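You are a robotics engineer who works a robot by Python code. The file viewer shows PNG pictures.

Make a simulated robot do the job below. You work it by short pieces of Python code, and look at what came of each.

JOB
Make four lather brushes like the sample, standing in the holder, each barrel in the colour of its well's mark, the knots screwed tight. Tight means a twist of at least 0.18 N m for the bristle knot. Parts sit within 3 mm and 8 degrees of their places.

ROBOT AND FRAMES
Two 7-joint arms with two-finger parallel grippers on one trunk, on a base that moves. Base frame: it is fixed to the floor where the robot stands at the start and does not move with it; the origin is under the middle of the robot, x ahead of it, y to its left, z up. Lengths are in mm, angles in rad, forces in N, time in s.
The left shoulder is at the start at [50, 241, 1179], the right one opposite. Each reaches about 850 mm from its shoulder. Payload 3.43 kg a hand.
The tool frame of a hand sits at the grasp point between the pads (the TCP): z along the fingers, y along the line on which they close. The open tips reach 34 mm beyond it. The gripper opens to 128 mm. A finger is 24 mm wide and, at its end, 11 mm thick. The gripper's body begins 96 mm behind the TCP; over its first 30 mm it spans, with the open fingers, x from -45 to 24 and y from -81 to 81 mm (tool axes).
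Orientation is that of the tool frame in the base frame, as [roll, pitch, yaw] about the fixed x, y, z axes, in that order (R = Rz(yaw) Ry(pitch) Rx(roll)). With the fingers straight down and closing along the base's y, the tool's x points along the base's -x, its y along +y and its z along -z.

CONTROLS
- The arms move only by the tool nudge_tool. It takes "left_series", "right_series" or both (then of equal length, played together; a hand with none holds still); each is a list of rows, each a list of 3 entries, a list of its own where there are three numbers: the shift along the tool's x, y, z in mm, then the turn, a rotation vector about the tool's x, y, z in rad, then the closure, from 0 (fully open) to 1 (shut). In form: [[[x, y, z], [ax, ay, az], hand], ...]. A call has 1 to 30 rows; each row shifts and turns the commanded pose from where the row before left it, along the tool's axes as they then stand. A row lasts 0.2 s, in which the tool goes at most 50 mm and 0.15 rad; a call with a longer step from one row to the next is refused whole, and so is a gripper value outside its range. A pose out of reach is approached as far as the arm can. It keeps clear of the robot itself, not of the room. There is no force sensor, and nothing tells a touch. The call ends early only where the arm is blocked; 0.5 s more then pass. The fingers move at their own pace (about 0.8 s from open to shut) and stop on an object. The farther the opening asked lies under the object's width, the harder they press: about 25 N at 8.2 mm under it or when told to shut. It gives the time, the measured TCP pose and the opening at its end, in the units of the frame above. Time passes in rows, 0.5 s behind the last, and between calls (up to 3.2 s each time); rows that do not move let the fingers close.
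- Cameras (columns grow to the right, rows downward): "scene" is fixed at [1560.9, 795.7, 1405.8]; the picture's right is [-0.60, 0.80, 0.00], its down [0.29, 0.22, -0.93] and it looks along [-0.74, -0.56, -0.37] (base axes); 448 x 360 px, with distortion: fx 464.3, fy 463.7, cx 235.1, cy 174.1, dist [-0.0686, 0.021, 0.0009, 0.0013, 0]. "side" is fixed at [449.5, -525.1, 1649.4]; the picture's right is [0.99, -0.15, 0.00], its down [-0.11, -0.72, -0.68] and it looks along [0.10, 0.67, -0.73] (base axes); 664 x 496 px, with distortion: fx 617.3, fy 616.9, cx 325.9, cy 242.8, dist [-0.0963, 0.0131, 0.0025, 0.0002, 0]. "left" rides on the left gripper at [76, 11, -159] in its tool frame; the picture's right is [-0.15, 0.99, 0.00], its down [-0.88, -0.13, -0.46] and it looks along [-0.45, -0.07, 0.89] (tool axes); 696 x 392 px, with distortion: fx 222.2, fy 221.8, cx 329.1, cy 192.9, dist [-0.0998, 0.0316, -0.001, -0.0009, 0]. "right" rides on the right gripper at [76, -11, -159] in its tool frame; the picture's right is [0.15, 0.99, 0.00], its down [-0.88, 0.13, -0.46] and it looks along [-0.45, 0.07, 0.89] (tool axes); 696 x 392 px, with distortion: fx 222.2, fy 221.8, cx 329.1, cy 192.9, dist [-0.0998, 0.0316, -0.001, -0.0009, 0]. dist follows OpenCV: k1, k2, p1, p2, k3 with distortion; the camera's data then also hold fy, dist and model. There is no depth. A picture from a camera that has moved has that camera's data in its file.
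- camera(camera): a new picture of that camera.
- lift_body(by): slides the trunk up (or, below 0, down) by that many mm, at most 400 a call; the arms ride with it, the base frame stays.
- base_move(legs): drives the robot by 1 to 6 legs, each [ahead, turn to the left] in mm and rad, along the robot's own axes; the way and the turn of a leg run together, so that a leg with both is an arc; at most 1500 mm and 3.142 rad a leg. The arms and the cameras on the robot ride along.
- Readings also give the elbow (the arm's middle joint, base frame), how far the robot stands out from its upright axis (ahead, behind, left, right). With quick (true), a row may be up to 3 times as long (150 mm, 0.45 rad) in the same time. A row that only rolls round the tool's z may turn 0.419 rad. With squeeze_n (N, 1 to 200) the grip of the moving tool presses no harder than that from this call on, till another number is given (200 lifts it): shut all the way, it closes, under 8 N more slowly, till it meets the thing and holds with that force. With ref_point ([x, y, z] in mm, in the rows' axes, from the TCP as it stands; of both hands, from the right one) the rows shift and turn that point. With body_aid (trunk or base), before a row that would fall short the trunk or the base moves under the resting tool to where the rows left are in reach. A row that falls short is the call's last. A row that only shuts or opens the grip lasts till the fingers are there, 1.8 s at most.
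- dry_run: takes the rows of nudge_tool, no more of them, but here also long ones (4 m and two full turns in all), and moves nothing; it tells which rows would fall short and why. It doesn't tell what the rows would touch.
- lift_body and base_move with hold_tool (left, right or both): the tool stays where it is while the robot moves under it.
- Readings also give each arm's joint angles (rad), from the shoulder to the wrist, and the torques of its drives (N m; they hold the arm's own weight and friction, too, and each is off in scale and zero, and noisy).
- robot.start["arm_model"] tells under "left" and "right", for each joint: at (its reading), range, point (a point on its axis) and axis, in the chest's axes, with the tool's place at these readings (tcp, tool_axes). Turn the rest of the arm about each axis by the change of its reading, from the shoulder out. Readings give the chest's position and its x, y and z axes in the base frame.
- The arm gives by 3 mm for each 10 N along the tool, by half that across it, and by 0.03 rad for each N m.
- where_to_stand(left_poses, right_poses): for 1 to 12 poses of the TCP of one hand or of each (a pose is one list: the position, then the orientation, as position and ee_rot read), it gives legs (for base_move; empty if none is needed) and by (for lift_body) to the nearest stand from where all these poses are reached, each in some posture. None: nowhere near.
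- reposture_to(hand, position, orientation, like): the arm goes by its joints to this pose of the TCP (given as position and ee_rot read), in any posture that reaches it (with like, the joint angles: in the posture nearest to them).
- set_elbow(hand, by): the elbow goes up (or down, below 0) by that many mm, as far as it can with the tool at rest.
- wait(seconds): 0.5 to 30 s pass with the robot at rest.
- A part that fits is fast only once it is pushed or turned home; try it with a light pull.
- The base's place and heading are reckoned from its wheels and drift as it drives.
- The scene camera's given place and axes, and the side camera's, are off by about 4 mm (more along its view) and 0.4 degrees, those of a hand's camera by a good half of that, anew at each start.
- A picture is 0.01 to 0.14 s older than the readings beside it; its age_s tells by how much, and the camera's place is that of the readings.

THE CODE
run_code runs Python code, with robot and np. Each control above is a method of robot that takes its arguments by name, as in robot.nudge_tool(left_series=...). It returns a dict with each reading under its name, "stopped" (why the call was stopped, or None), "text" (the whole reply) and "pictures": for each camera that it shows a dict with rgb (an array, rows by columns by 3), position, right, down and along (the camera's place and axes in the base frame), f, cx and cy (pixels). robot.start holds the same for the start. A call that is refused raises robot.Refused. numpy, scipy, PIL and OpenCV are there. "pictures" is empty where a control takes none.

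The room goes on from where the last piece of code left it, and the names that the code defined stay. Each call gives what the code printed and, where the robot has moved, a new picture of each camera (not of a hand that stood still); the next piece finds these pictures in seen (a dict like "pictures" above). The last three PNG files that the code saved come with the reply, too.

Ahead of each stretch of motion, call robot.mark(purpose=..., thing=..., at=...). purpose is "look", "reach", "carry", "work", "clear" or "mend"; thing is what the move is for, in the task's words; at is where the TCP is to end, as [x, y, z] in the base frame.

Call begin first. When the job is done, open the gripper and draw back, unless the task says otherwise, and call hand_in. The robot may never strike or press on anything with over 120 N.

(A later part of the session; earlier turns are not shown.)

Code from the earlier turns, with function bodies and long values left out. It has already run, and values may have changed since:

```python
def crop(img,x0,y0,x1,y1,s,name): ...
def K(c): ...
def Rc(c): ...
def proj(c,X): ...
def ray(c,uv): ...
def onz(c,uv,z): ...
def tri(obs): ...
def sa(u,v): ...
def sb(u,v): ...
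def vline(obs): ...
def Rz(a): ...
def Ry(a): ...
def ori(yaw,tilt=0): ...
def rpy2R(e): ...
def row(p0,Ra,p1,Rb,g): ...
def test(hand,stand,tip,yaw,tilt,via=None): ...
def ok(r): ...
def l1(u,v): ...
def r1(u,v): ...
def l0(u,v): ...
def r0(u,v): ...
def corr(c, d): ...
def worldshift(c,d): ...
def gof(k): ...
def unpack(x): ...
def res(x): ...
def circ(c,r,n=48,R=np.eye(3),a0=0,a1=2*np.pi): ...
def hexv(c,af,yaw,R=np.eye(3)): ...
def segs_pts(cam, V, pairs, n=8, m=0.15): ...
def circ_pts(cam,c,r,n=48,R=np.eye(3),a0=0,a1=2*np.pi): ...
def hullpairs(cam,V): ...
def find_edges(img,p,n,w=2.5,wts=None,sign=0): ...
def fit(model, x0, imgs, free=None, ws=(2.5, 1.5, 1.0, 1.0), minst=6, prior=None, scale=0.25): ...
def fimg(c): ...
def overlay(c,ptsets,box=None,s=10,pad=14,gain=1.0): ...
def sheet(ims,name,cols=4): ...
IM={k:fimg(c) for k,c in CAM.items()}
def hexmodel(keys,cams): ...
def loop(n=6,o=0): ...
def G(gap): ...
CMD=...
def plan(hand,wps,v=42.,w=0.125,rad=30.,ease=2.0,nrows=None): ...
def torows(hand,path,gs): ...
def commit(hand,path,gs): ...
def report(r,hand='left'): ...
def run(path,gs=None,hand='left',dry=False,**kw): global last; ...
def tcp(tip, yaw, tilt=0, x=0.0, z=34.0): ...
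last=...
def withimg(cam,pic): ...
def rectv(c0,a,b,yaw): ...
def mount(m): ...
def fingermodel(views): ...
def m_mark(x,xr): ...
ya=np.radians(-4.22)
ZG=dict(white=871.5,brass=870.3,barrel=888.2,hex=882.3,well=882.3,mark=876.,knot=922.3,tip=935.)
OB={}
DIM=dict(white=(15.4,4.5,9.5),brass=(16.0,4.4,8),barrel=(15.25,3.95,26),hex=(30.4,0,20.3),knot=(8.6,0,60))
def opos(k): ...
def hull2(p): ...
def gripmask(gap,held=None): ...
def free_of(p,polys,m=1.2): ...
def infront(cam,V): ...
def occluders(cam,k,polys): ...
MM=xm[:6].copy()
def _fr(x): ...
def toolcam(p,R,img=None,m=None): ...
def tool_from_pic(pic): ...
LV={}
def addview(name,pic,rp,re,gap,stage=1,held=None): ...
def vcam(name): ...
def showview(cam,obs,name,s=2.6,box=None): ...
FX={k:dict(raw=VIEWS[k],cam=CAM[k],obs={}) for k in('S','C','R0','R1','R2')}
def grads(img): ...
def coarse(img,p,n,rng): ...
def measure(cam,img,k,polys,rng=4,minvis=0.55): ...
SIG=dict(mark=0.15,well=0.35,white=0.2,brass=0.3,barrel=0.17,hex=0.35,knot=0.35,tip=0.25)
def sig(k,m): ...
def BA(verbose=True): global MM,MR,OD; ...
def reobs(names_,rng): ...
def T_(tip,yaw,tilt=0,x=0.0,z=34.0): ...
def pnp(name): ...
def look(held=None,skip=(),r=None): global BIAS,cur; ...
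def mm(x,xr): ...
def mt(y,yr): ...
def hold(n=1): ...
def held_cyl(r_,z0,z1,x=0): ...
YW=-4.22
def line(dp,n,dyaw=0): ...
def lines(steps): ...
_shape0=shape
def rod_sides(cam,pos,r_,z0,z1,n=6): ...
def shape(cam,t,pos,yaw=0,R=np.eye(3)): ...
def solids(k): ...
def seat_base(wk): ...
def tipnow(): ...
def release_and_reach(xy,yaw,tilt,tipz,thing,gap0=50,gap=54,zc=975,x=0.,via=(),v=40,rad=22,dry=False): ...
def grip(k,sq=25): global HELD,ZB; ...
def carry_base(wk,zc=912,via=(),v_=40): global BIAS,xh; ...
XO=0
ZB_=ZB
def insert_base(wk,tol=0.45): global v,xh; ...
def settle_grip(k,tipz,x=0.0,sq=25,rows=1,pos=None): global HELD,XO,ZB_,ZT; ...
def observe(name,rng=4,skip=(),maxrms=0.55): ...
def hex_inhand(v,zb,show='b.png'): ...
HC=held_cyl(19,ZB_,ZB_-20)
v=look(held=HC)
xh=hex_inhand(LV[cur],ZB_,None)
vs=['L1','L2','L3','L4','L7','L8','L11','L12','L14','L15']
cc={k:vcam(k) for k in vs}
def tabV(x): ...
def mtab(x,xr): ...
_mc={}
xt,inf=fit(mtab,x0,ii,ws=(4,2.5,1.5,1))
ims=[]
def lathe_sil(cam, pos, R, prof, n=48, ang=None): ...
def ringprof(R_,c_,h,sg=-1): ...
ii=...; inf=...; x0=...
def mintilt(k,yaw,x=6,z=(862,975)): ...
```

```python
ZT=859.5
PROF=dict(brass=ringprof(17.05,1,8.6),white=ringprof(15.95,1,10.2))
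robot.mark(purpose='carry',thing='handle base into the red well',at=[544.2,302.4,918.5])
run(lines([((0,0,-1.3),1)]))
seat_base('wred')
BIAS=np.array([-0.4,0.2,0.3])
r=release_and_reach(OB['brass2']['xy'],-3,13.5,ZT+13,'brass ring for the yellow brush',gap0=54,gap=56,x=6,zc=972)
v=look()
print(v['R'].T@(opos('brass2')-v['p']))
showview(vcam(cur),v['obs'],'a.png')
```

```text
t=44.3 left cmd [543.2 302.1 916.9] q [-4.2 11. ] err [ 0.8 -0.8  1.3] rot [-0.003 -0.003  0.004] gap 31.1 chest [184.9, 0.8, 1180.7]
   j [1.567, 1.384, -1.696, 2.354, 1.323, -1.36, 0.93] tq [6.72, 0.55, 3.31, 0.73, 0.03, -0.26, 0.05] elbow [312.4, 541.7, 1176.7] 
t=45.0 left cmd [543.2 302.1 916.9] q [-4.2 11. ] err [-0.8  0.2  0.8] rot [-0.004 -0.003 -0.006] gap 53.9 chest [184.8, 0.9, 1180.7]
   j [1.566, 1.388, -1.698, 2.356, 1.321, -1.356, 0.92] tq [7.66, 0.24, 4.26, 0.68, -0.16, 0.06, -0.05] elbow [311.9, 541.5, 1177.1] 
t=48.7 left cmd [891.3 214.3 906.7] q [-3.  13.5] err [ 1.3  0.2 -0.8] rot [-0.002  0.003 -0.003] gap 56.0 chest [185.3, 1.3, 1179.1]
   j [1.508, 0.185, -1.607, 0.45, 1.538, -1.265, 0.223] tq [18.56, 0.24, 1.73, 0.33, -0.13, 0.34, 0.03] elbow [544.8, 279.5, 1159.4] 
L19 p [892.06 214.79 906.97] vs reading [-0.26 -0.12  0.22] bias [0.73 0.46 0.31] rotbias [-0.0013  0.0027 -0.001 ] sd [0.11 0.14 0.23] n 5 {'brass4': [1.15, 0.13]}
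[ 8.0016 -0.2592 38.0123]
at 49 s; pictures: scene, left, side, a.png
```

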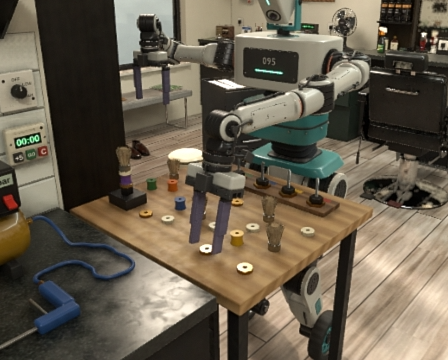

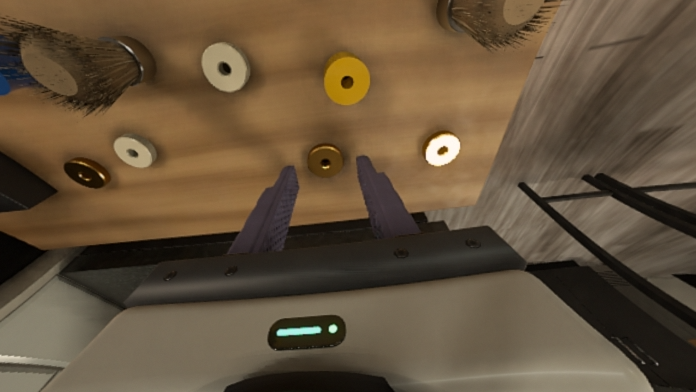

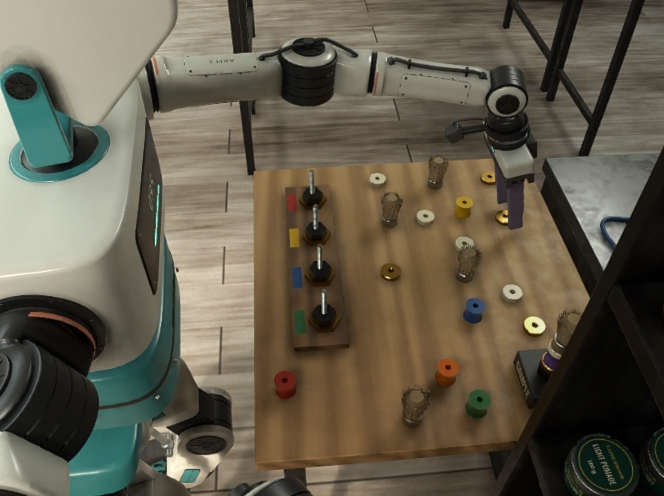

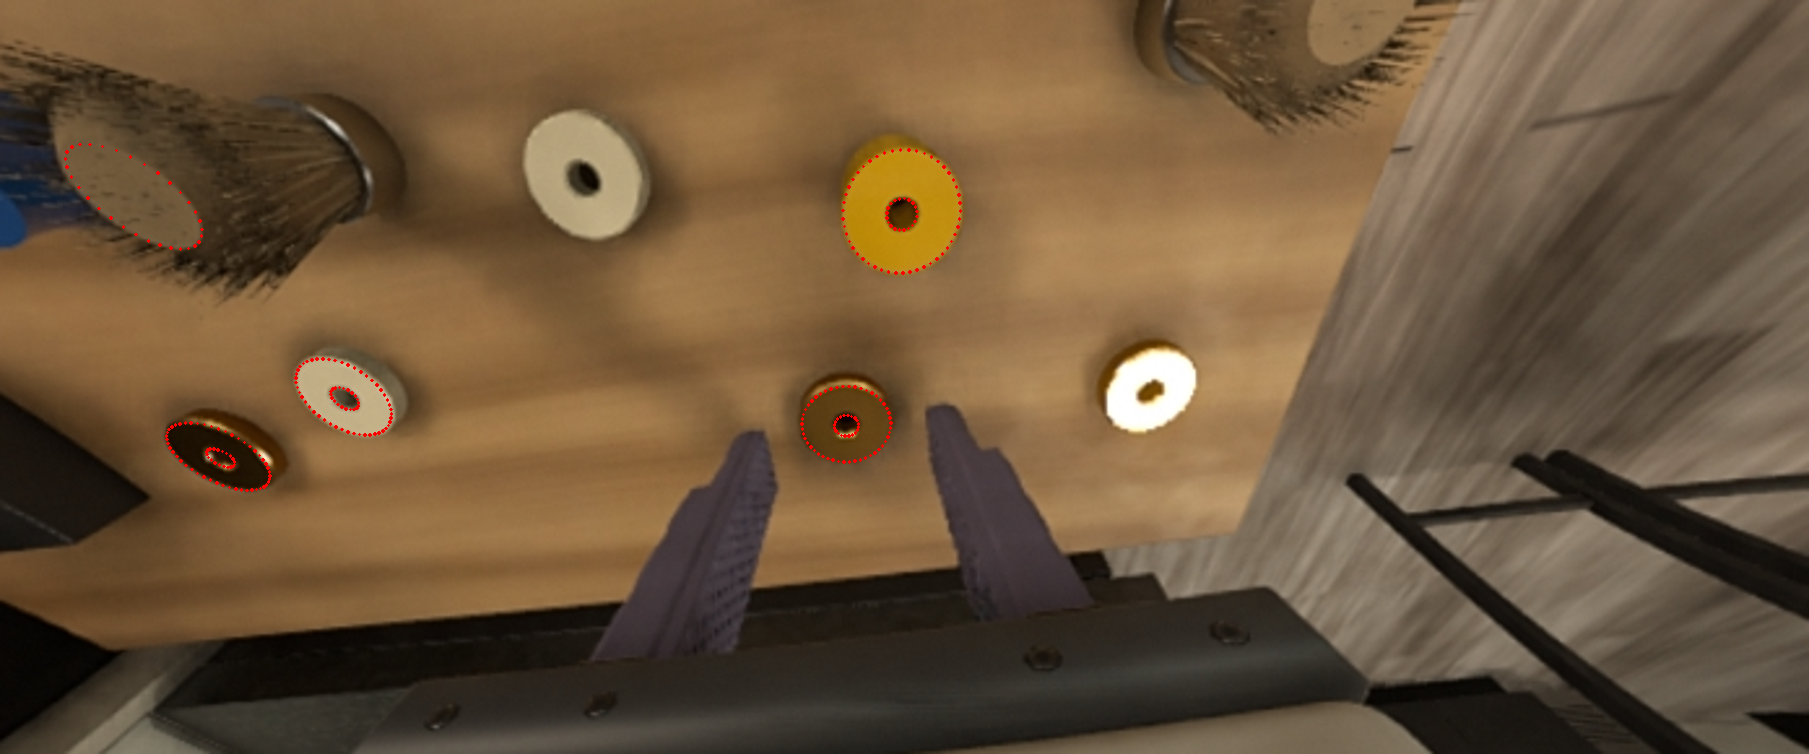

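```python
def shape(cam,t,pos,yaw=0,R=np.eye(3)):
    if t=='tip': return [circ_pts(cam,pos,2.9,24)]
    if t in PROF: return [lathe_sil(cam,pos,R,PROF[t],56)]
    return _shape0(cam,t,pos,yaw,R)
SIG.update(knot=0.9,brass=0.25,white=0.25,tip=0.35,hex=0.4,mark=0.18)
ZG['brass']=868.3;ZG['white']=869.6
for n_,v in LV.items():
    cam=vcam(n_);img=fimg(cam);polys=gripmask(v['gap'],v['held'])
    for k,o in OB.items():
        if o['t'] in PROF:
            v['obs'].pop(k,None)
            if n_=='L0': continue
            m=measure(cam,img,k,polys,1.5,minvis=0.75)
            if m and m['rms']<0.5: v['obs'][k]=m
for n_ in('S','C','R1','R2'):
    cam=FX[n_]['cam'];img=IM[n_]
    for k in list(FX[n_]['obs']):
        if OB[k]['t'] in PROF:
            m=measure(cam,img,k,[],1,minvis=0.75);FX[n_]['obs'].pop(k)
            if m and m['rms']<0.5: FX[n_]['obs'][k]=m
BA(verbose=6)
v=LV[cur];BIAS=v['p']-CMD['left']['p'];print(v['p'],list(v['obs']))
def settle_grip(k,lift=1.4,x=0.0,sq=25,rows=2,pos=None):
    """sink until the lowest finger corner is lift above the table, with the part's axis at tool x; close"""
    global ZB_,XO,HELD
    v=LV[cur];tl=np.radians(CMD['left']['q'][1])
    t=v['p']+v['R']@np.array([x,0,34.]);xy=OB[k]['xy'] if pos is None else pos
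    d=np.r_[xy,ZT+lift+(12-x)*np.sin(tl)]-t;print('settle',d)
    pa=lines([(d,rows)]);g=[CMD['left']['g']]*len(pa)
    run(pa+[pa[-1]],g+[1.0],squeeze_n=sq)
    HELD=k;OB[k]['on']=False
    b=v['R'].T@(np.r_[xy,ZT]-(v['p']+d));XO,ZB_=b[0],b[2];print('expected underside in tool',b)
def ring_inhand(v,typ,zb,show='b.png',pitch=None):
    c=mount(MM);c['rgb']=v['rgb'];img=fimg(c);polys=gripmask(v['gap']);t=np.radians(CMD['left']['q'][1]) if pitch is None else pitch
    h=-PROF[typ][-1][1];prof=[(r_,dz) for r_,dz in PROF[typ]]
    def m(x,xr):
        R=Ry(x[2]);p,n=lathe_sil(c,np.array([x[0],x[1],x[3]]),R,[(r_+x[4],dz) for r_,dz in prof],90)
        return [('i',p,n,dict(mask=free_of(p,polys,1.0)))]
    p,n=m([XO,0,t,zb,0],None)[0][1:3];ms=free_of(p,polys,1.0)
    x,inf=fit(m,[XO,-0.15,t,zb,0],{'i':img},free=[0,1,4],ws=(2,1.2,1),minst=3,prior=lambda x:np.array([(x[1]+0.15)/0.15,x[4]/0.3])*0.5)
    R=Ry(x[2]);top=np.array([x[0],x[1],x[3]])-R[:,2]*h
    if show: overlay(c,[(inf['M'][0][1],'red'),(proj(c,circ(top,4.7,16,R)),'cyan')],s=13,pad=14,gain=1.3).save(show)
    print('in hand',x,inf['rms'],inf['n']);return x
settle_grip('brass2',x=6)
def after_grip(typ,r_,h):
    global ZB_,XO,HC,xh,v
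    HC=np.vstack([circ(np.array([XO,0,ZB_])-Ry(np.radians(CMD['left']['q'][1]))[:,2]*z,r_+2,12,Ry(np.radians(CMD['left']['q'][1]))) for z in(0,h)])
    v=look(held=HC)
    # underside lies on the table: its tool z follows from the hand's measured height
    ZB_=(ZT-v['p'][2]-v['R'][2,0]*XO)/v['R'][2,2];print('ZB',ZB_,'lowest corner above table',(v['p']+v['R']@[12,0,34])[2]-ZT)
after_grip('brass',17,8.6)
xh=ring_inhand(v,'brass',ZB_);XO=xh[0]
print('ring in world',v['p']+v['R']@[xh[0],xh[1],ZB_],OB['brass2']['xy'])
```

```text
cost/n 0.285904614762797 mount [-0.3286  2.3219 -1.1322 -0.0002  0.003  -0.0026] sd [0.2923 0.1721 0.7321 0.0006 0.0008 0.0008] od [-0.0394  0.6612 -0.0007]
{'barrel': (885.55, 0.77), 'brass': (868.53, 0.79), 'hex': (880.12, 0.85), 'knot': (920.73, 0.82), 'mark': (873.74, 0.77), 'tip': (947.63, 0.75), 'well': (881.39, 0.79), 'white': (869.72, 0.79)}
L14 [-0.7    -0.0994 -0.1335  0.0001 -0.0002  0.0001] 10 {}
L15 [ 0.3409 -0.1124 -0.0439 -0.0004  0.0003  0.0002] 10 {'knot4': [-1.0, -0.3]}
L16 [ 0.0251 -0.1852 -0.5309  0.0009  0.0004  0.001 ] 9 {'knot4': [0.8, -0.1]}
L17 [ 0.2105  0.0572 -0.1238  0.0009  0.0001  0.0007] 10 {'knot4': [0.7, 0.1]}
L18 [ 0.1915  0.8457  0.0825 -0.0007  0.0002  0.0006] 10 {'knot4': [-0.7, -0.3], 'tgreen': [0.7, 1.7], 'tyel': [-0.3, 1.1]}
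L19 [-0.2479 -0.1215  0.3436 -0.0007  0.0002  0.0005] 7 {}
[892.0636 214.7859 907.086 ] ['knot3', 'yellow', 'brass1', 'brass2', 'brass4', 'white3', 'white4']
settle [ -1.2425  -0.4072 -10.3188]
t=50.5 left cmd [890.1 213.9 896.3] q [-3.  13.5] err [ 0.6  0.3 -0. ] rot [-0.001  0.001 -0.002] gap 33.2 chest [185.4, 1.2, 1179.1]
   j [1.491, 0.202, -1.609, 0.49, 1.525, -1.248, 0.248] tq [18.69, -0.41, 1.88, -0.19, -0.04, 0.2, -0.01] elbow [541.2, 282.7, 1157.7] 
expected underside in tool [ 6.6467  0.0063 36.725 ]
L20 p [889.51 213.58 896.88] vs reading [-0.73 -0.59  0.31] bias [-0.57 -0.35  0.54] rotbias [-0.0009  0.001  -0.003 ] sd [0.14 0.19 0.22] n 5 {}
ZB 36.84859216401582 lowest corner above table 1.5255743287748373
in hand [ 5.2893 -0.1264  0.2356 36.8486  0.0894] 0.1190952464675158 61
ring in world [892.9211 213.2271 859.8158] [892.8271 214.1921]
at 51 s; pictures: scene, left, side, b.png
```

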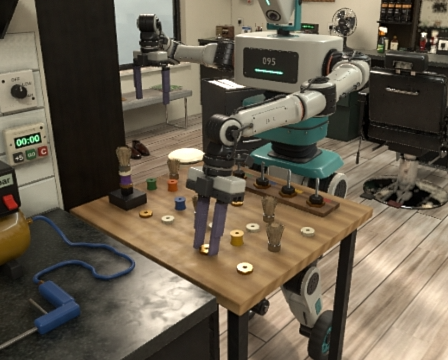

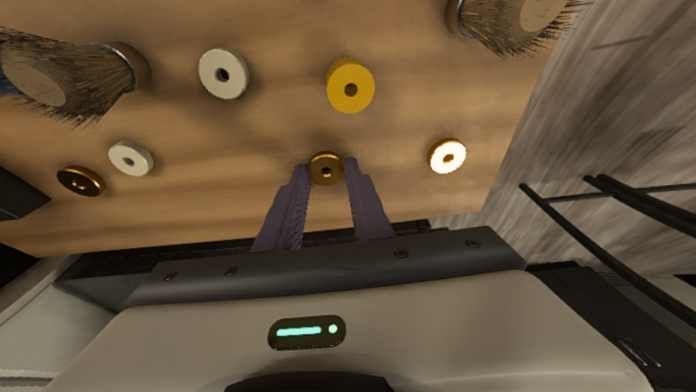

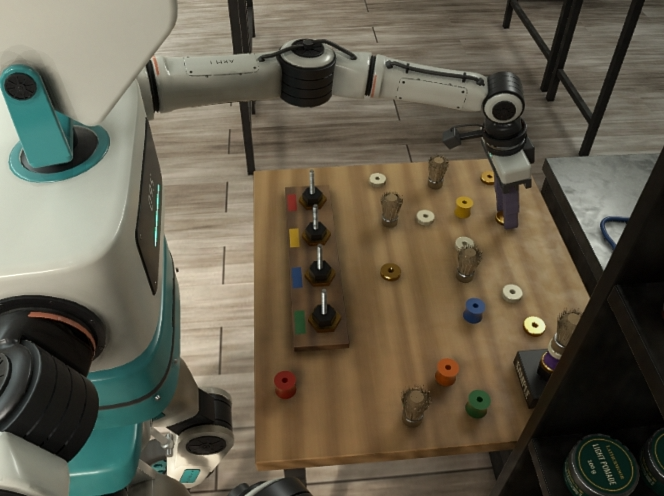

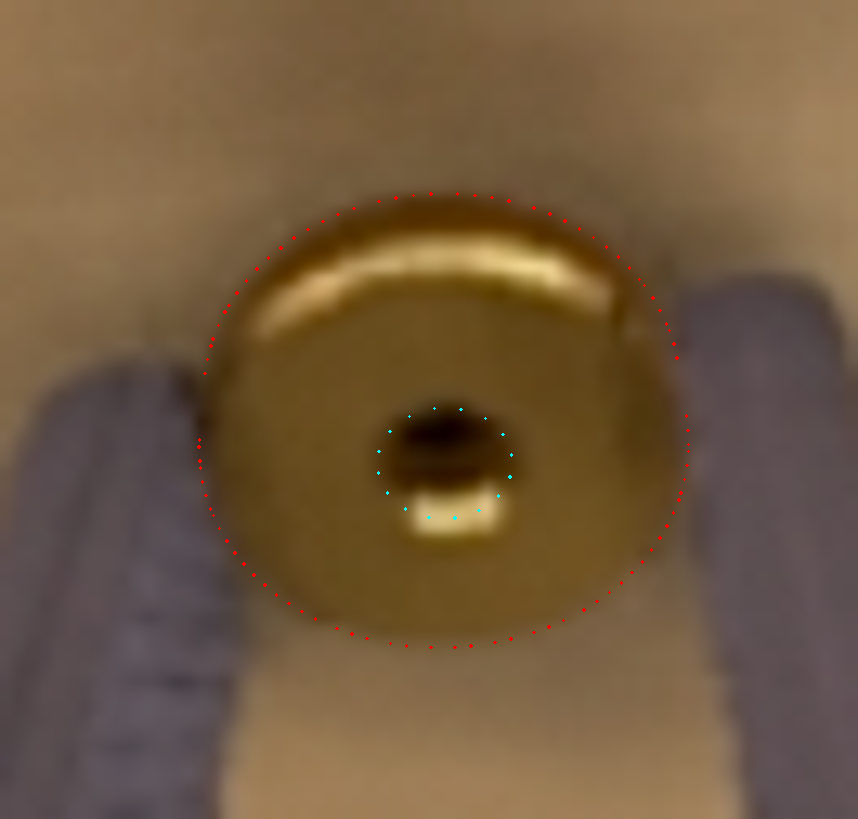

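```python
def inhand_on_table(typ,show='b.png'):
    global ZB_,XO,xh
    v=LV[cur]
    for i in range(2):
        xh=INH[typ](v,typ,ZB_,show if i else None);XO=xh[0];ZB_=(ZT-v['p'][2]-v['R'][2,0]*XO)/v['R'][2,2]
    print('part in world',v['p']+v['R']@[xh[0],xh[1],ZB_],OB[HELD]['xy'],'ZB',ZB_)
INH=dict(brass=ring_inhand,white=ring_inhand)
inhand_on_table('brass',None)
NAME=dict(yel='yellow',red='red',blue='blue',green='green')
WB={'tgreen':np.array([0.4,-0.9,0.3]),'tblue':np.array([-0.2,-0.5,0.7]),'tyel':np.array([-0.3,0,0.4]),'tred':np.array([0.8,0.1,0.3])}
def carry_to_rod(tk,thing,yaw=None,zc=968,via=(),above=3.5,v_=42,dry=False):
    global BIAS
    yaw=YW if yaw is None else yaw
    c=CMD['left'];q=c['q'];b0=c['p']+BIAS+c['R']@np.array([XO,0,ZB_]);w=OB[tk]['xy']
    w0=T_([b0[0],b0[1],zc],q[0],q[1],XO,ZB_);B0=BIAS
    BIAS=WB[tk].copy()
    pa=plan('left',[w0]+[T_(a[0],a[1],q[1],XO,ZB_) for a in via]+[T_([*w,zc],yaw,q[1],XO,ZB_),T_([*w,ZG['tip']+above],yaw,q[1],XO,ZB_)],v=v_,rad=[28]+[40]*len(via)+[12])
    d=run(pa,dry=True);print(len(pa),d)
    if dry or not d.startswith('every'): BIAS=B0;return None
    robot.mark(purpose='carry',thing=thing,at=[float(w[0]),float(w[1]),float(OB[tk]['top']+ZB_)])
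    return run(pa)
def rod_offset(tk):
    v=LV[cur];e=v['p']+v['R']@np.array([xh[0],xh[1],ZB_])-opos(tk);print('hole - rod tip',e);return e
carry_to_rod('tyel','brass ring onto the yellow brush')
v=look(held=HC,skip=('tyel',))
xh=ring_inhand(v,'brass',ZB_);e=rod_offset('tyel');print(OB['tyel']['xy'],OB['wyel']['xy'])
showview(vcam(cur),v['obs'],'a.png')
```

```text
in hand [ 5.2857 -0.1253  0.2356 36.8486  0.0885] 0.1252446695487115 61
in hand [ 5.1613 -0.1317  0.2356 37.174   0.1215] 0.12489005290656573 61
part in world [893.1275 213.2101 859.5001] [892.8271 214.1921] ZB 37.20376430661438
13 every row is in reach
t=53.7 left cmd [541.  212.2 988.1] q [-4.2 13.5] err [-0.4  1.6  0.4] rot [ 0.002 -0.002  0.003] gap 33.2 chest [186.4, 0.9, 1179.0]
   j [1.78, 1.072, -1.625, 2.412, 1.508, -1.515, 1.274] tq [9.22, -1.03, 3.83, -1.32, -0.28, 0.12, -0.06] elbow [400.4, 504.7, 1208.3] 
L21 p [541.86 212.61 988.37] vs reading [ 0.7  -0.28 -0.46] bias [0.86 0.44 0.26] rotbias [ 0.0024 -0.0012  0.0019] sd [0.17 0.18 0.23] n 11 {'tgreen': [0.18, 1.03], 'tred': [-0.69, 0.11]}
in hand [ 5.193  -0.135   0.2356 37.2038  0.0171] 0.130150178763948 62
hole - rod tip [1.1659 0.4019 3.3529]
[544.3547 211.9024] [544.939  211.3695]
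at 54 s; pictures: scene, left, side, b.png, a.png
```

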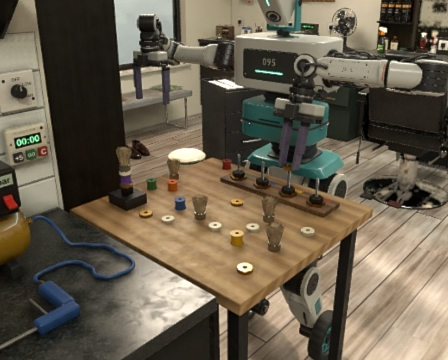

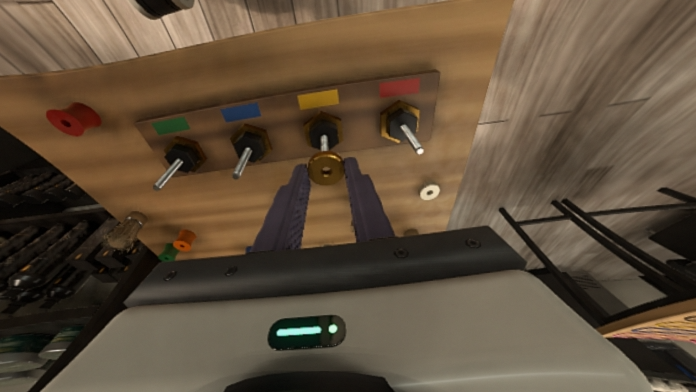

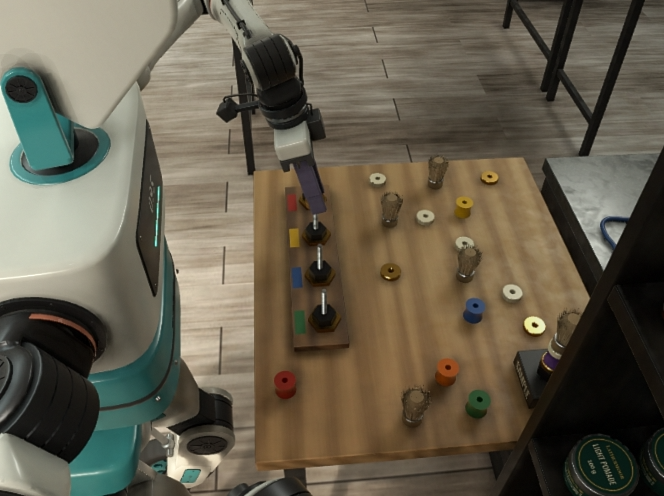

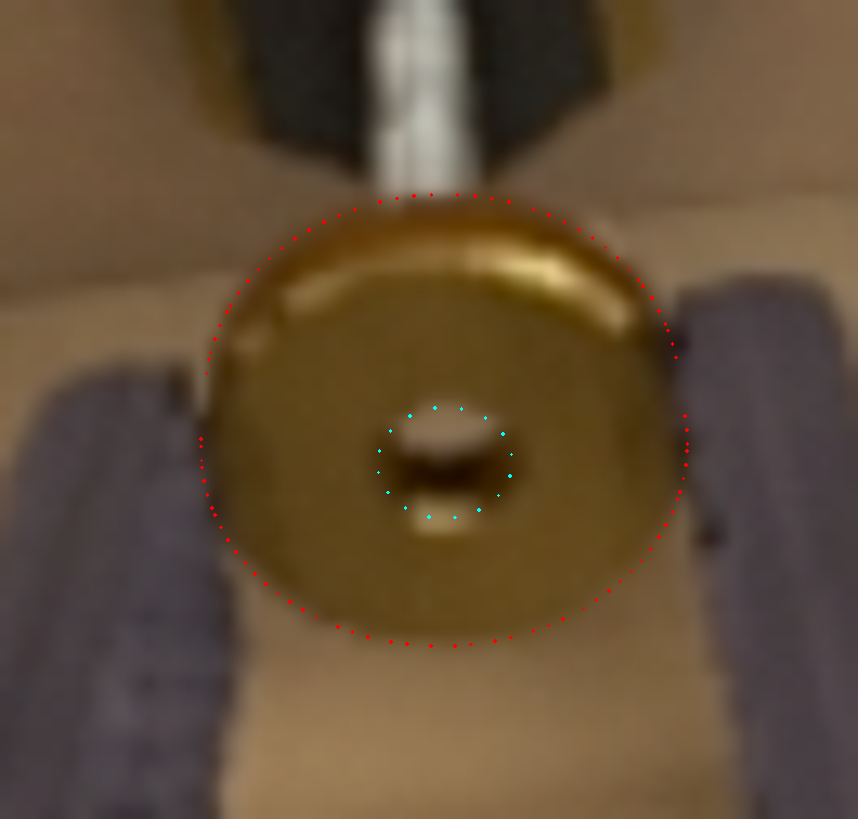

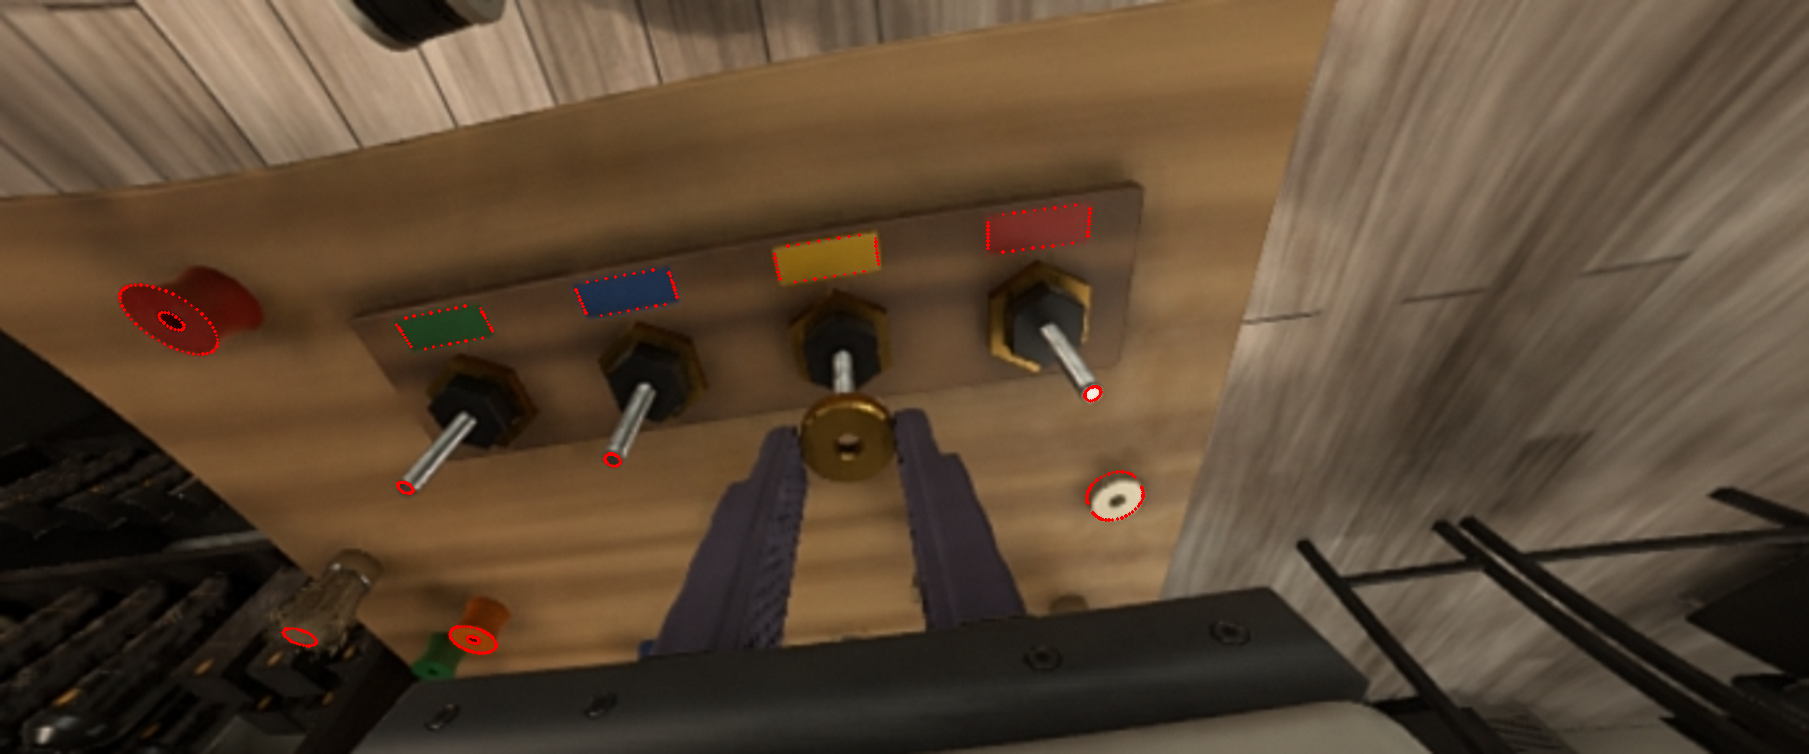

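```python
def rodxy(tk): return (OB[tk]['xy']+OB['w'+tk[1:]]['xy'])/2
def rod_offset(tk):
    v=LV[cur];e=v['p']+v['R']@np.array([xh[0],xh[1],ZB_])-np.r_[rodxy(tk),ZG['tip']];print('hole - rod tip',e);return e
e=rod_offset('tyel')
run(lines([((-e[0]*0.9,-e[1]*0.9,-1.2),1),((0,0,-12),4)]))
v=look(held=HC,skip=('tyel',))
xh2=ring_inhand(v,'brass',ZB_);e=rod_offset('tyel')
```

```text
hole - rod tip [0.8737 0.6683 3.3529]
t=55.1 left cmd [540.2 211.6 974.9] q [-4.2 13.5] err [ 0.8 -2.2  0.7] rot [ 0.002 -0.002  0.003] gap 33.2 chest [186.4, 0.9, 1179.0]
   j [1.751, 1.068, -1.642, 2.423, 1.466, -1.497, 1.292] tq [9.14, -1.29, 3.76, -0.39, -0.31, 0.17, 0.0] elbow [399.6, 501.4, 1204.7] 
L22 p [540.47 210.47 976.26] vs reading [-0.93  0.74 -0.16] bias [ 0.26 -1.1   1.35] rotbias [ 0.002  -0.001   0.0022] sd [0.15 0.16 0.21] n 11 {}
in hand [ 5.2856 -0.0958  0.2356 37.2038  0.0407] 0.13729415547227325 62
hole - rod tip [-0.5227 -1.4884 -8.7524]
at 55 s; pictures: scene, left, side, b.png
```

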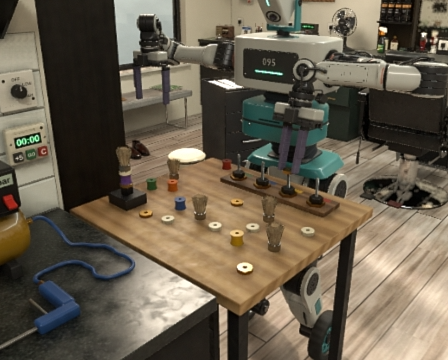

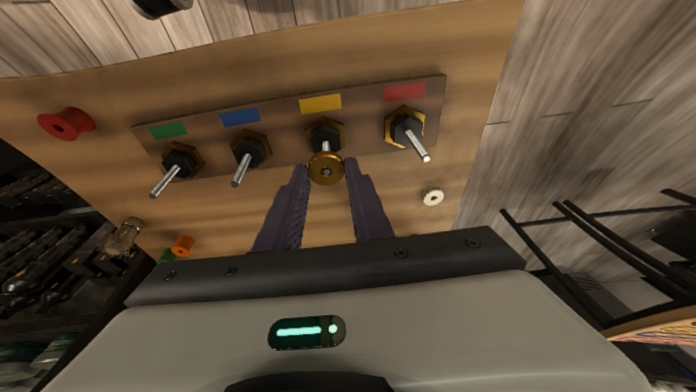

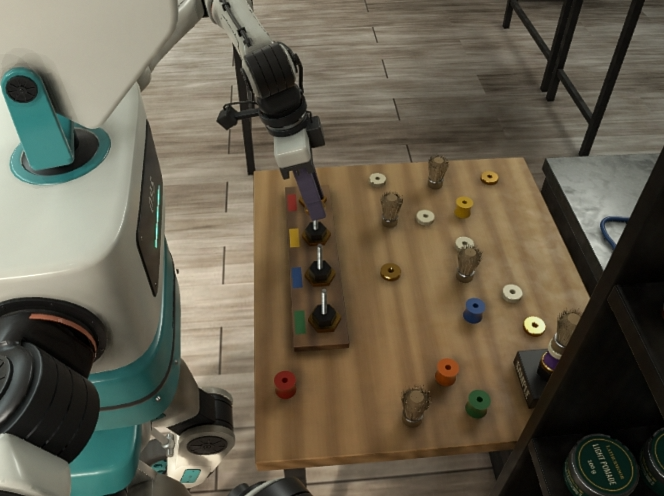

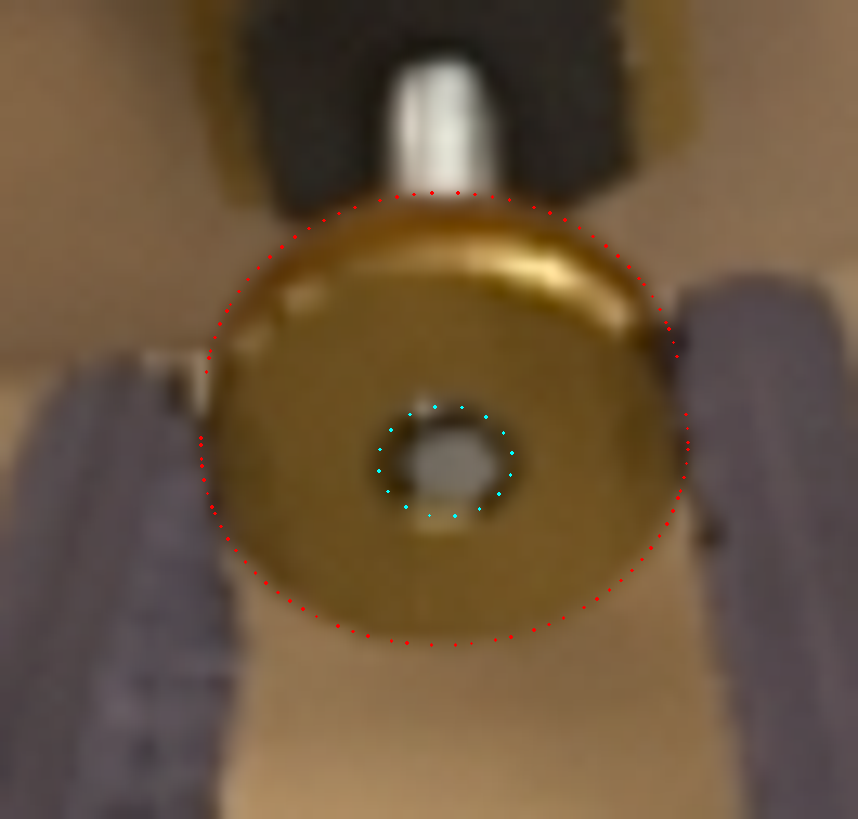

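```python
for k in('tgreen','tblue','tyel','tred'): OB[k]['top']=893.1
def slide_down(tk,gapz=0.6,n=5):
    e=rod_offset(tk);dz=OB[tk]['top']+gapz-(ZG['tip']+e[2])
    pa=lines([((0,0,dz),n)]);c=np.array([-e[0],-e[1],0])*0.7
    pa=[(p+c*min(1,(i+1)/2),R,q) for i,(p,R,q) in enumerate(pa)]
    run(pa)
slide_down('tyel')
v=look(held=HC,skip=('tyel',))
xh2=ring_inhand(v,'brass',ZB_);e=rod_offset('tyel');print('underside z',ZG['tip']+e[2])
```

```text
hole - rod tip [-0.5227 -1.4884 -8.7524]
t=56.4 left cmd [540.6 212.6 929.7] q [-4.2 13.5] err [-0.7  0.4  2.9] rot [ 0.002 -0.006  0.002] gap 33.3 chest [184.9, -0.7, 1177.5]
   j [1.637, 1.072, -1.712, 2.426, 1.297, -1.429, 1.309] tq [7.27, -0.58, 2.37, 0.12, -0.19, 0.31, 0.03] elbow [400.5, 504.7, 1184.5] 
L23 p [540.71 212.33 931.94] vs reading [-0.06 -0.48 -0.42] bias [ 0.13 -0.28  2.2 ] rotbias [ 0.0018 -0.0047  0.001 ] sd [0.13 0.14 0.2 ] n 9 {'knot4': [0.57, 0.08], 'tred': [-0.7, 0.31]}
in hand [ 5.256  -0.1094  0.2356 37.2038  0.2171] 0.16631882797509248 56
hole - rod tip [ -0.1441   0.3633 -53.0633]
underside z 894.5648443564222
at 56 s; pictures: scene, left, side, b.png
```

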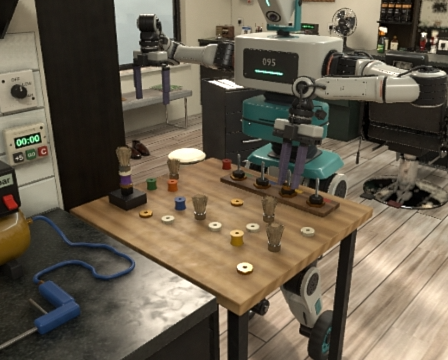

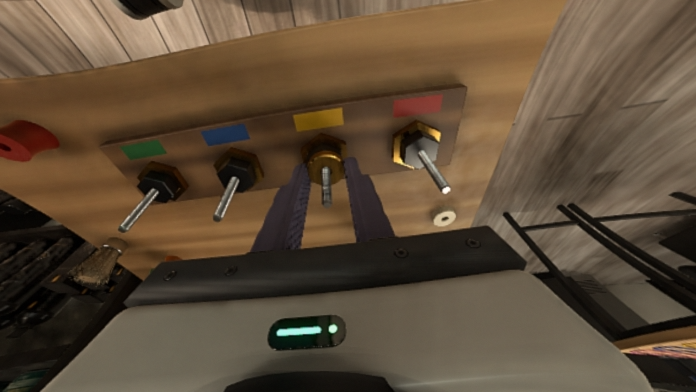

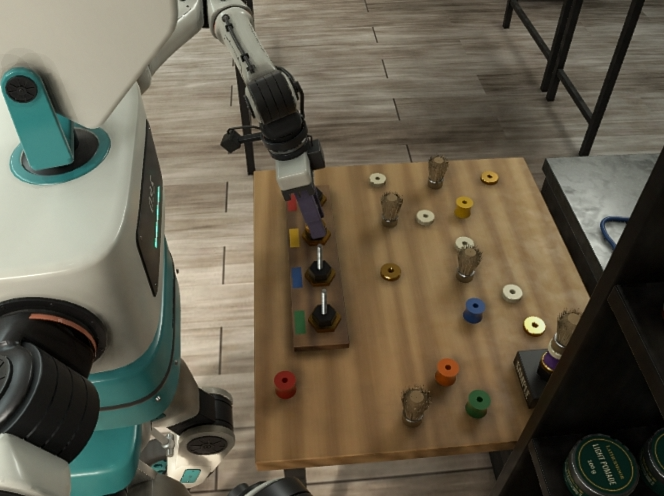

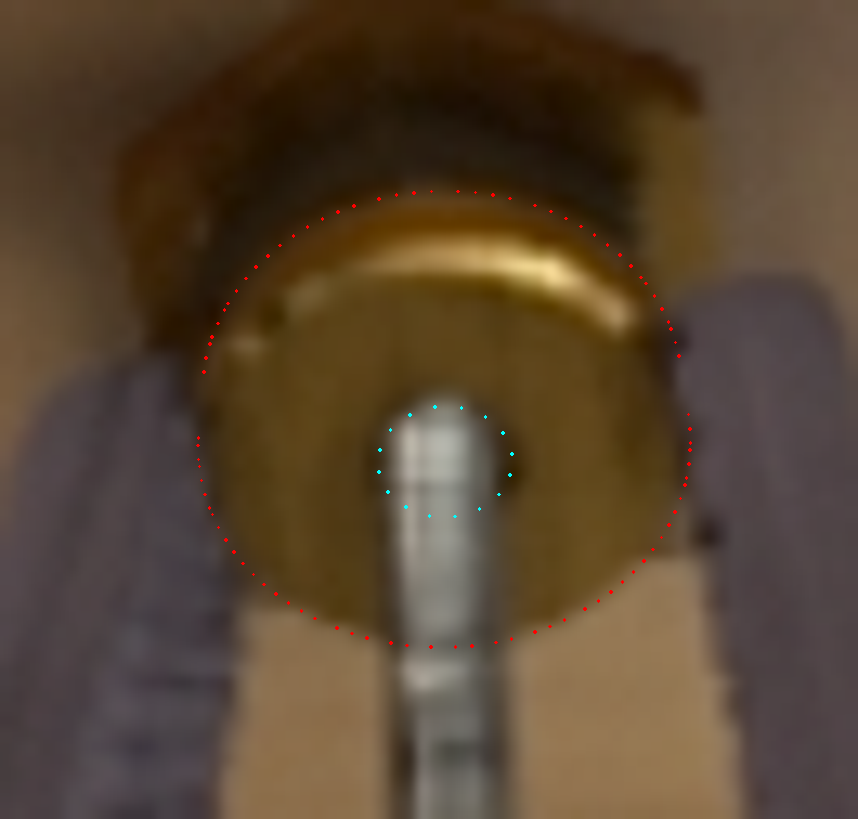

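```python
for k in('tgreen','tblue','tred'): OB[k]['top']=894.2
OB['tyel']['top']=902.8
def canplace(tk,yaw,t,zb=37,x=5):
    c=CMD['left'];Rn=ori(yaw,t);p1=T_([*OB[tk]['xy'],968],yaw,t,x,zb)[0];p2=T_([*OB[tk]['xy'],894],yaw,t,x,zb)[0]
    return robot.dry_run(left_series=[row(c['p'],c['R'],p1,Rn,.5),row(p1,Rn,p2,Rn,.5)])['text'][:150]
for tk,yw in[('tred',7),('tred',-20),('tred',-40),('tgreen',-23),('tgreen',-4)]: print(tk,yw,canplace(tk,yw,17.5))
BIAS=np.array([0.2,0.2,0.6])
r=release_and_reach(OB['brass1']['xy'],7,17.5,ZT+13,'brass ring for the red brush',gap0=56,gap=56,x=6,zc=972)
v=look()
print(v['R'].T@(opos('brass1')-v['p']))
showview(vcam(cur),v['obs'],'a.png')
```

```text
tred 7 every row is in reach
tred -20 every row is in reach
tred -40 every row is in reach
tgreen -23 every row is in reach
tgreen -4 every row is in reach
t=57.2 left cmd [540.6 212.6 929.7] q [-4.2 13.5] err [ 0.4 -1.2 -1.1] rot [ 0.002 -0.006  0.002] gap 56.2 chest [185.3, 0.6, 1177.5]
   j [1.634, 1.072, -1.716, 2.428, 1.29, -1.426, 1.311] tq [9.66, -0.44, 3.84, 0.56, -0.24, 0.02, -0.02] elbow [401.7, 504.0, 1181.6] 
t=60.9 left cmd [897.3 323.8 906.1] q [ 7.  17.5] err [ 0.5 -2.6 -3.2] rot [ 0.001 -0.    -0.001] gap 56.2 chest [185.6, -0.4, 1181.3]
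   j [1.492, 0.386, -1.606, 0.538, 1.501, -1.182, 0.297] tq [18.57, 0.78, 2.25, 0.02, -0.14, 0.29, 0.05] elbow [528.7, 340.6, 1159.3] 
L24 p [898.72 321.01 904.06] vs reading [-0.06 -0.62  0.26] bias [ 1.42 -2.82 -2.07] rotbias [ 0.0007 -0.0008 -0.0025] sd [0.16 0.21 0.31] n 4 {'knot1': [-0.68, -0.32]}
[ 7.2311  3.1348 34.977 ]
at 61 s; pictures: scene, left, side, a.png
```

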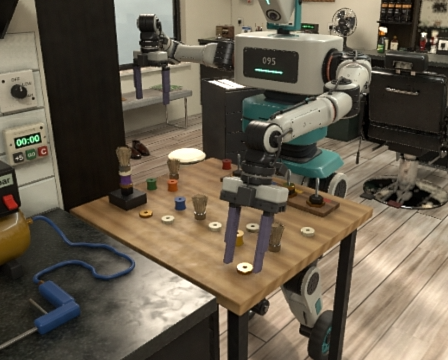

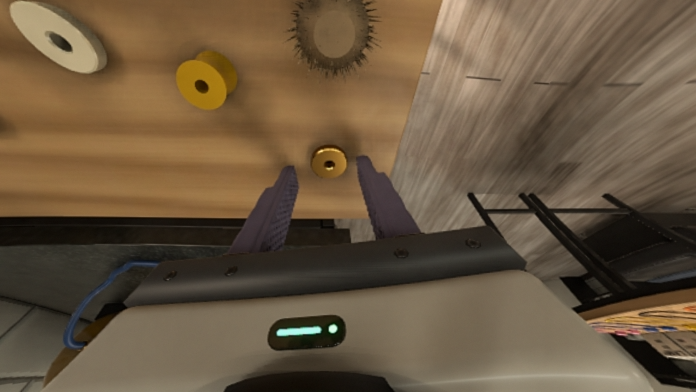

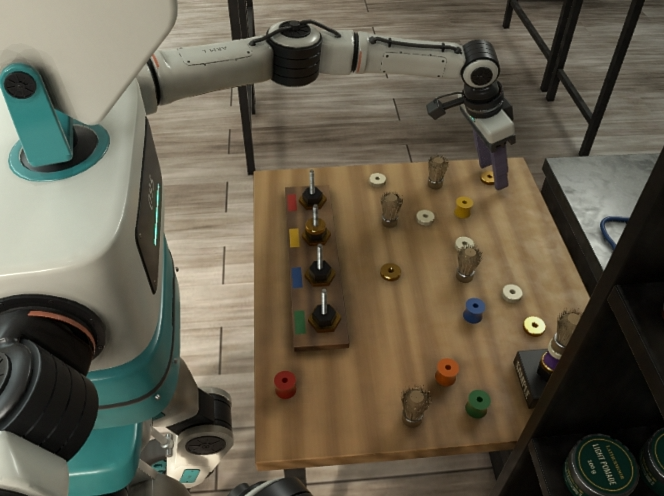

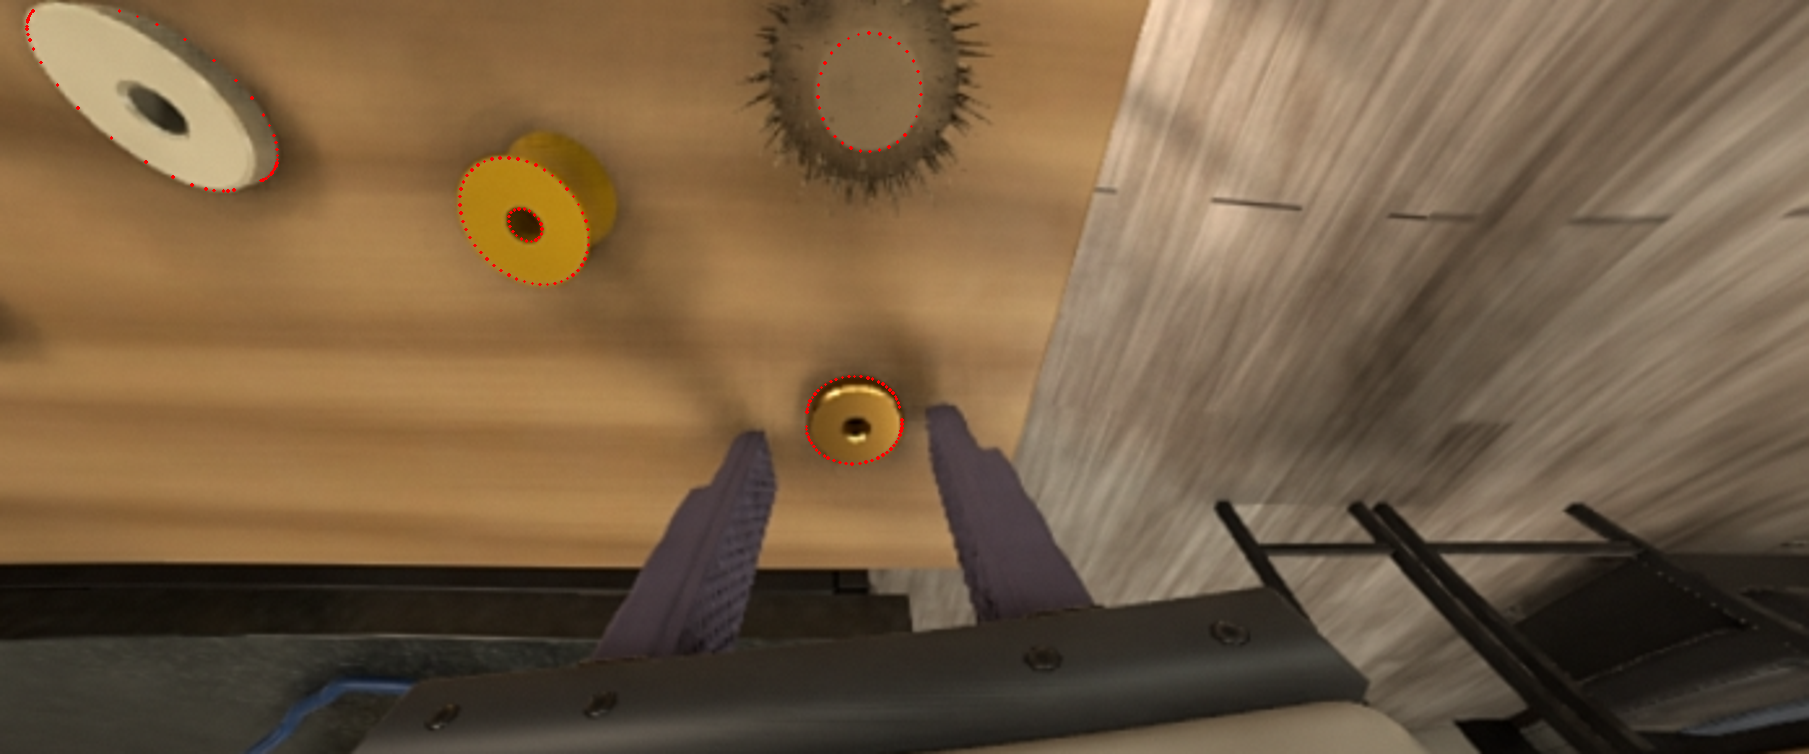

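```python
BA(verbose=1);BIAS=LV[cur]['p']-CMD['left']['p']
settle_grip('brass1',x=6,lift=1.5)
after_grip('brass',17,8.6);inhand_on_table('brass','c.png')
assert 32<last['left_finger_gap']<35
carry_to_rod('tred','brass ring onto the red brush',yaw=0,above=5)
v=look(held=HC,skip=('tred',))
xh=ring_inhand(v,'brass',ZB_);e=rod_offset('tred');print(OB['tred']['xy'],OB['wred']['xy'])
showview(vcam(cur),v['obs'],'a.png')
```

```text
cost/n 0.29065778099215445 mount [-0.2785  2.2685 -1.3529 -0.0004  0.0031 -0.0029] sd [0.2736 0.1605 0.6826 0.0005 0.0007 0.0007] od [-0.0522  0.5371 -0.0005]
{'barrel': (885.67, 0.71), 'brass': (868.76, 0.73), 'hex': (880.24, 0.81), 'knot': (920.8, 0.74), 'mark': (873.9, 0.71), 'tip': (947.77, 0.7), 'well': (881.55, 0.73), 'white': (869.88, 0.72)}
L24 [ 0.103  -0.2987  0.3022  0.0001  0.0002  0.0005] 4 {}
settle [-1.2939  2.7841 -7.0642]
t=62.8 left cmd [896.  326.6 899.1] q [ 7.  17.5] err [ 1.9 -1.5 -1.7] rot [ 0.001 -0.    -0.001] gap 33.6 chest [185.6, -0.4, 1181.3]
   j [1.484, 0.403, -1.606, 0.564, 1.496, -1.173, 0.305] tq [18.53, 0.0, 2.36, 0.02, -0.1, 0.28, 0.03] elbow [526.6, 342.4, 1156.6] 
expected underside in tool [ 6.9962 -0.0018 37.1505]
L25 p [896.35 324.55 898.47] vs reading [-0.6   0.16  0.06] bias [ 0.33 -2.06 -0.6 ] rotbias [ 0.0007 -0.0007 -0.0021] sd [0.17 0.25 0.37] n 3 {}
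ZB 38.65774081749133 lowest corner above table 2.932913300900509
in hand [ 6.0741 -0.2078  0.3054 38.6577 -0.0916] 0.14586485369076868 63
in hand [ 5.9744 -0.2239  0.3054 38.9492 -0.0769] 0.13549094182743046 64
part in world [902.3799 325.0726 859.4999] [902.0851 324.6709] ZB 38.980756151256806
13 every row is in reach
t=66.0 left cmd [544.6 301.9 991.4] q [ 0.  17.5] err [-2.  -0.8 -0.7] rot [ 0.002 -0.003 -0.003] gap 33.6 chest [187.0, 0.8, 1181.7]
   j [1.744, 1.435, -1.597, 2.449, 1.435, -1.485, 1.021] tq [6.83, -1.81, 4.01, -1.05, -0.35, 0.24, -0.05] elbow [295.6, 547.7, 1190.5] 
L26 p [542.62 301.55 991.67] vs reading [-0.48  0.25  0.53] bias [-1.98 -0.36  0.23] rotbias [ 0.0025 -0.002  -0.0008] sd [0.2  0.21 0.32] n 11 {}
in hand [ 5.7184 -0.1261  0.3054 38.9808  0.1384] 0.1430985861064691 61
hole - rod tip [-2.4234 -0.1812  5.0202]
[551.4273 302.0113] [551.3487 301.3897]
at 66 s; pictures: scene, left, side, c.png, b.png, a.png
```

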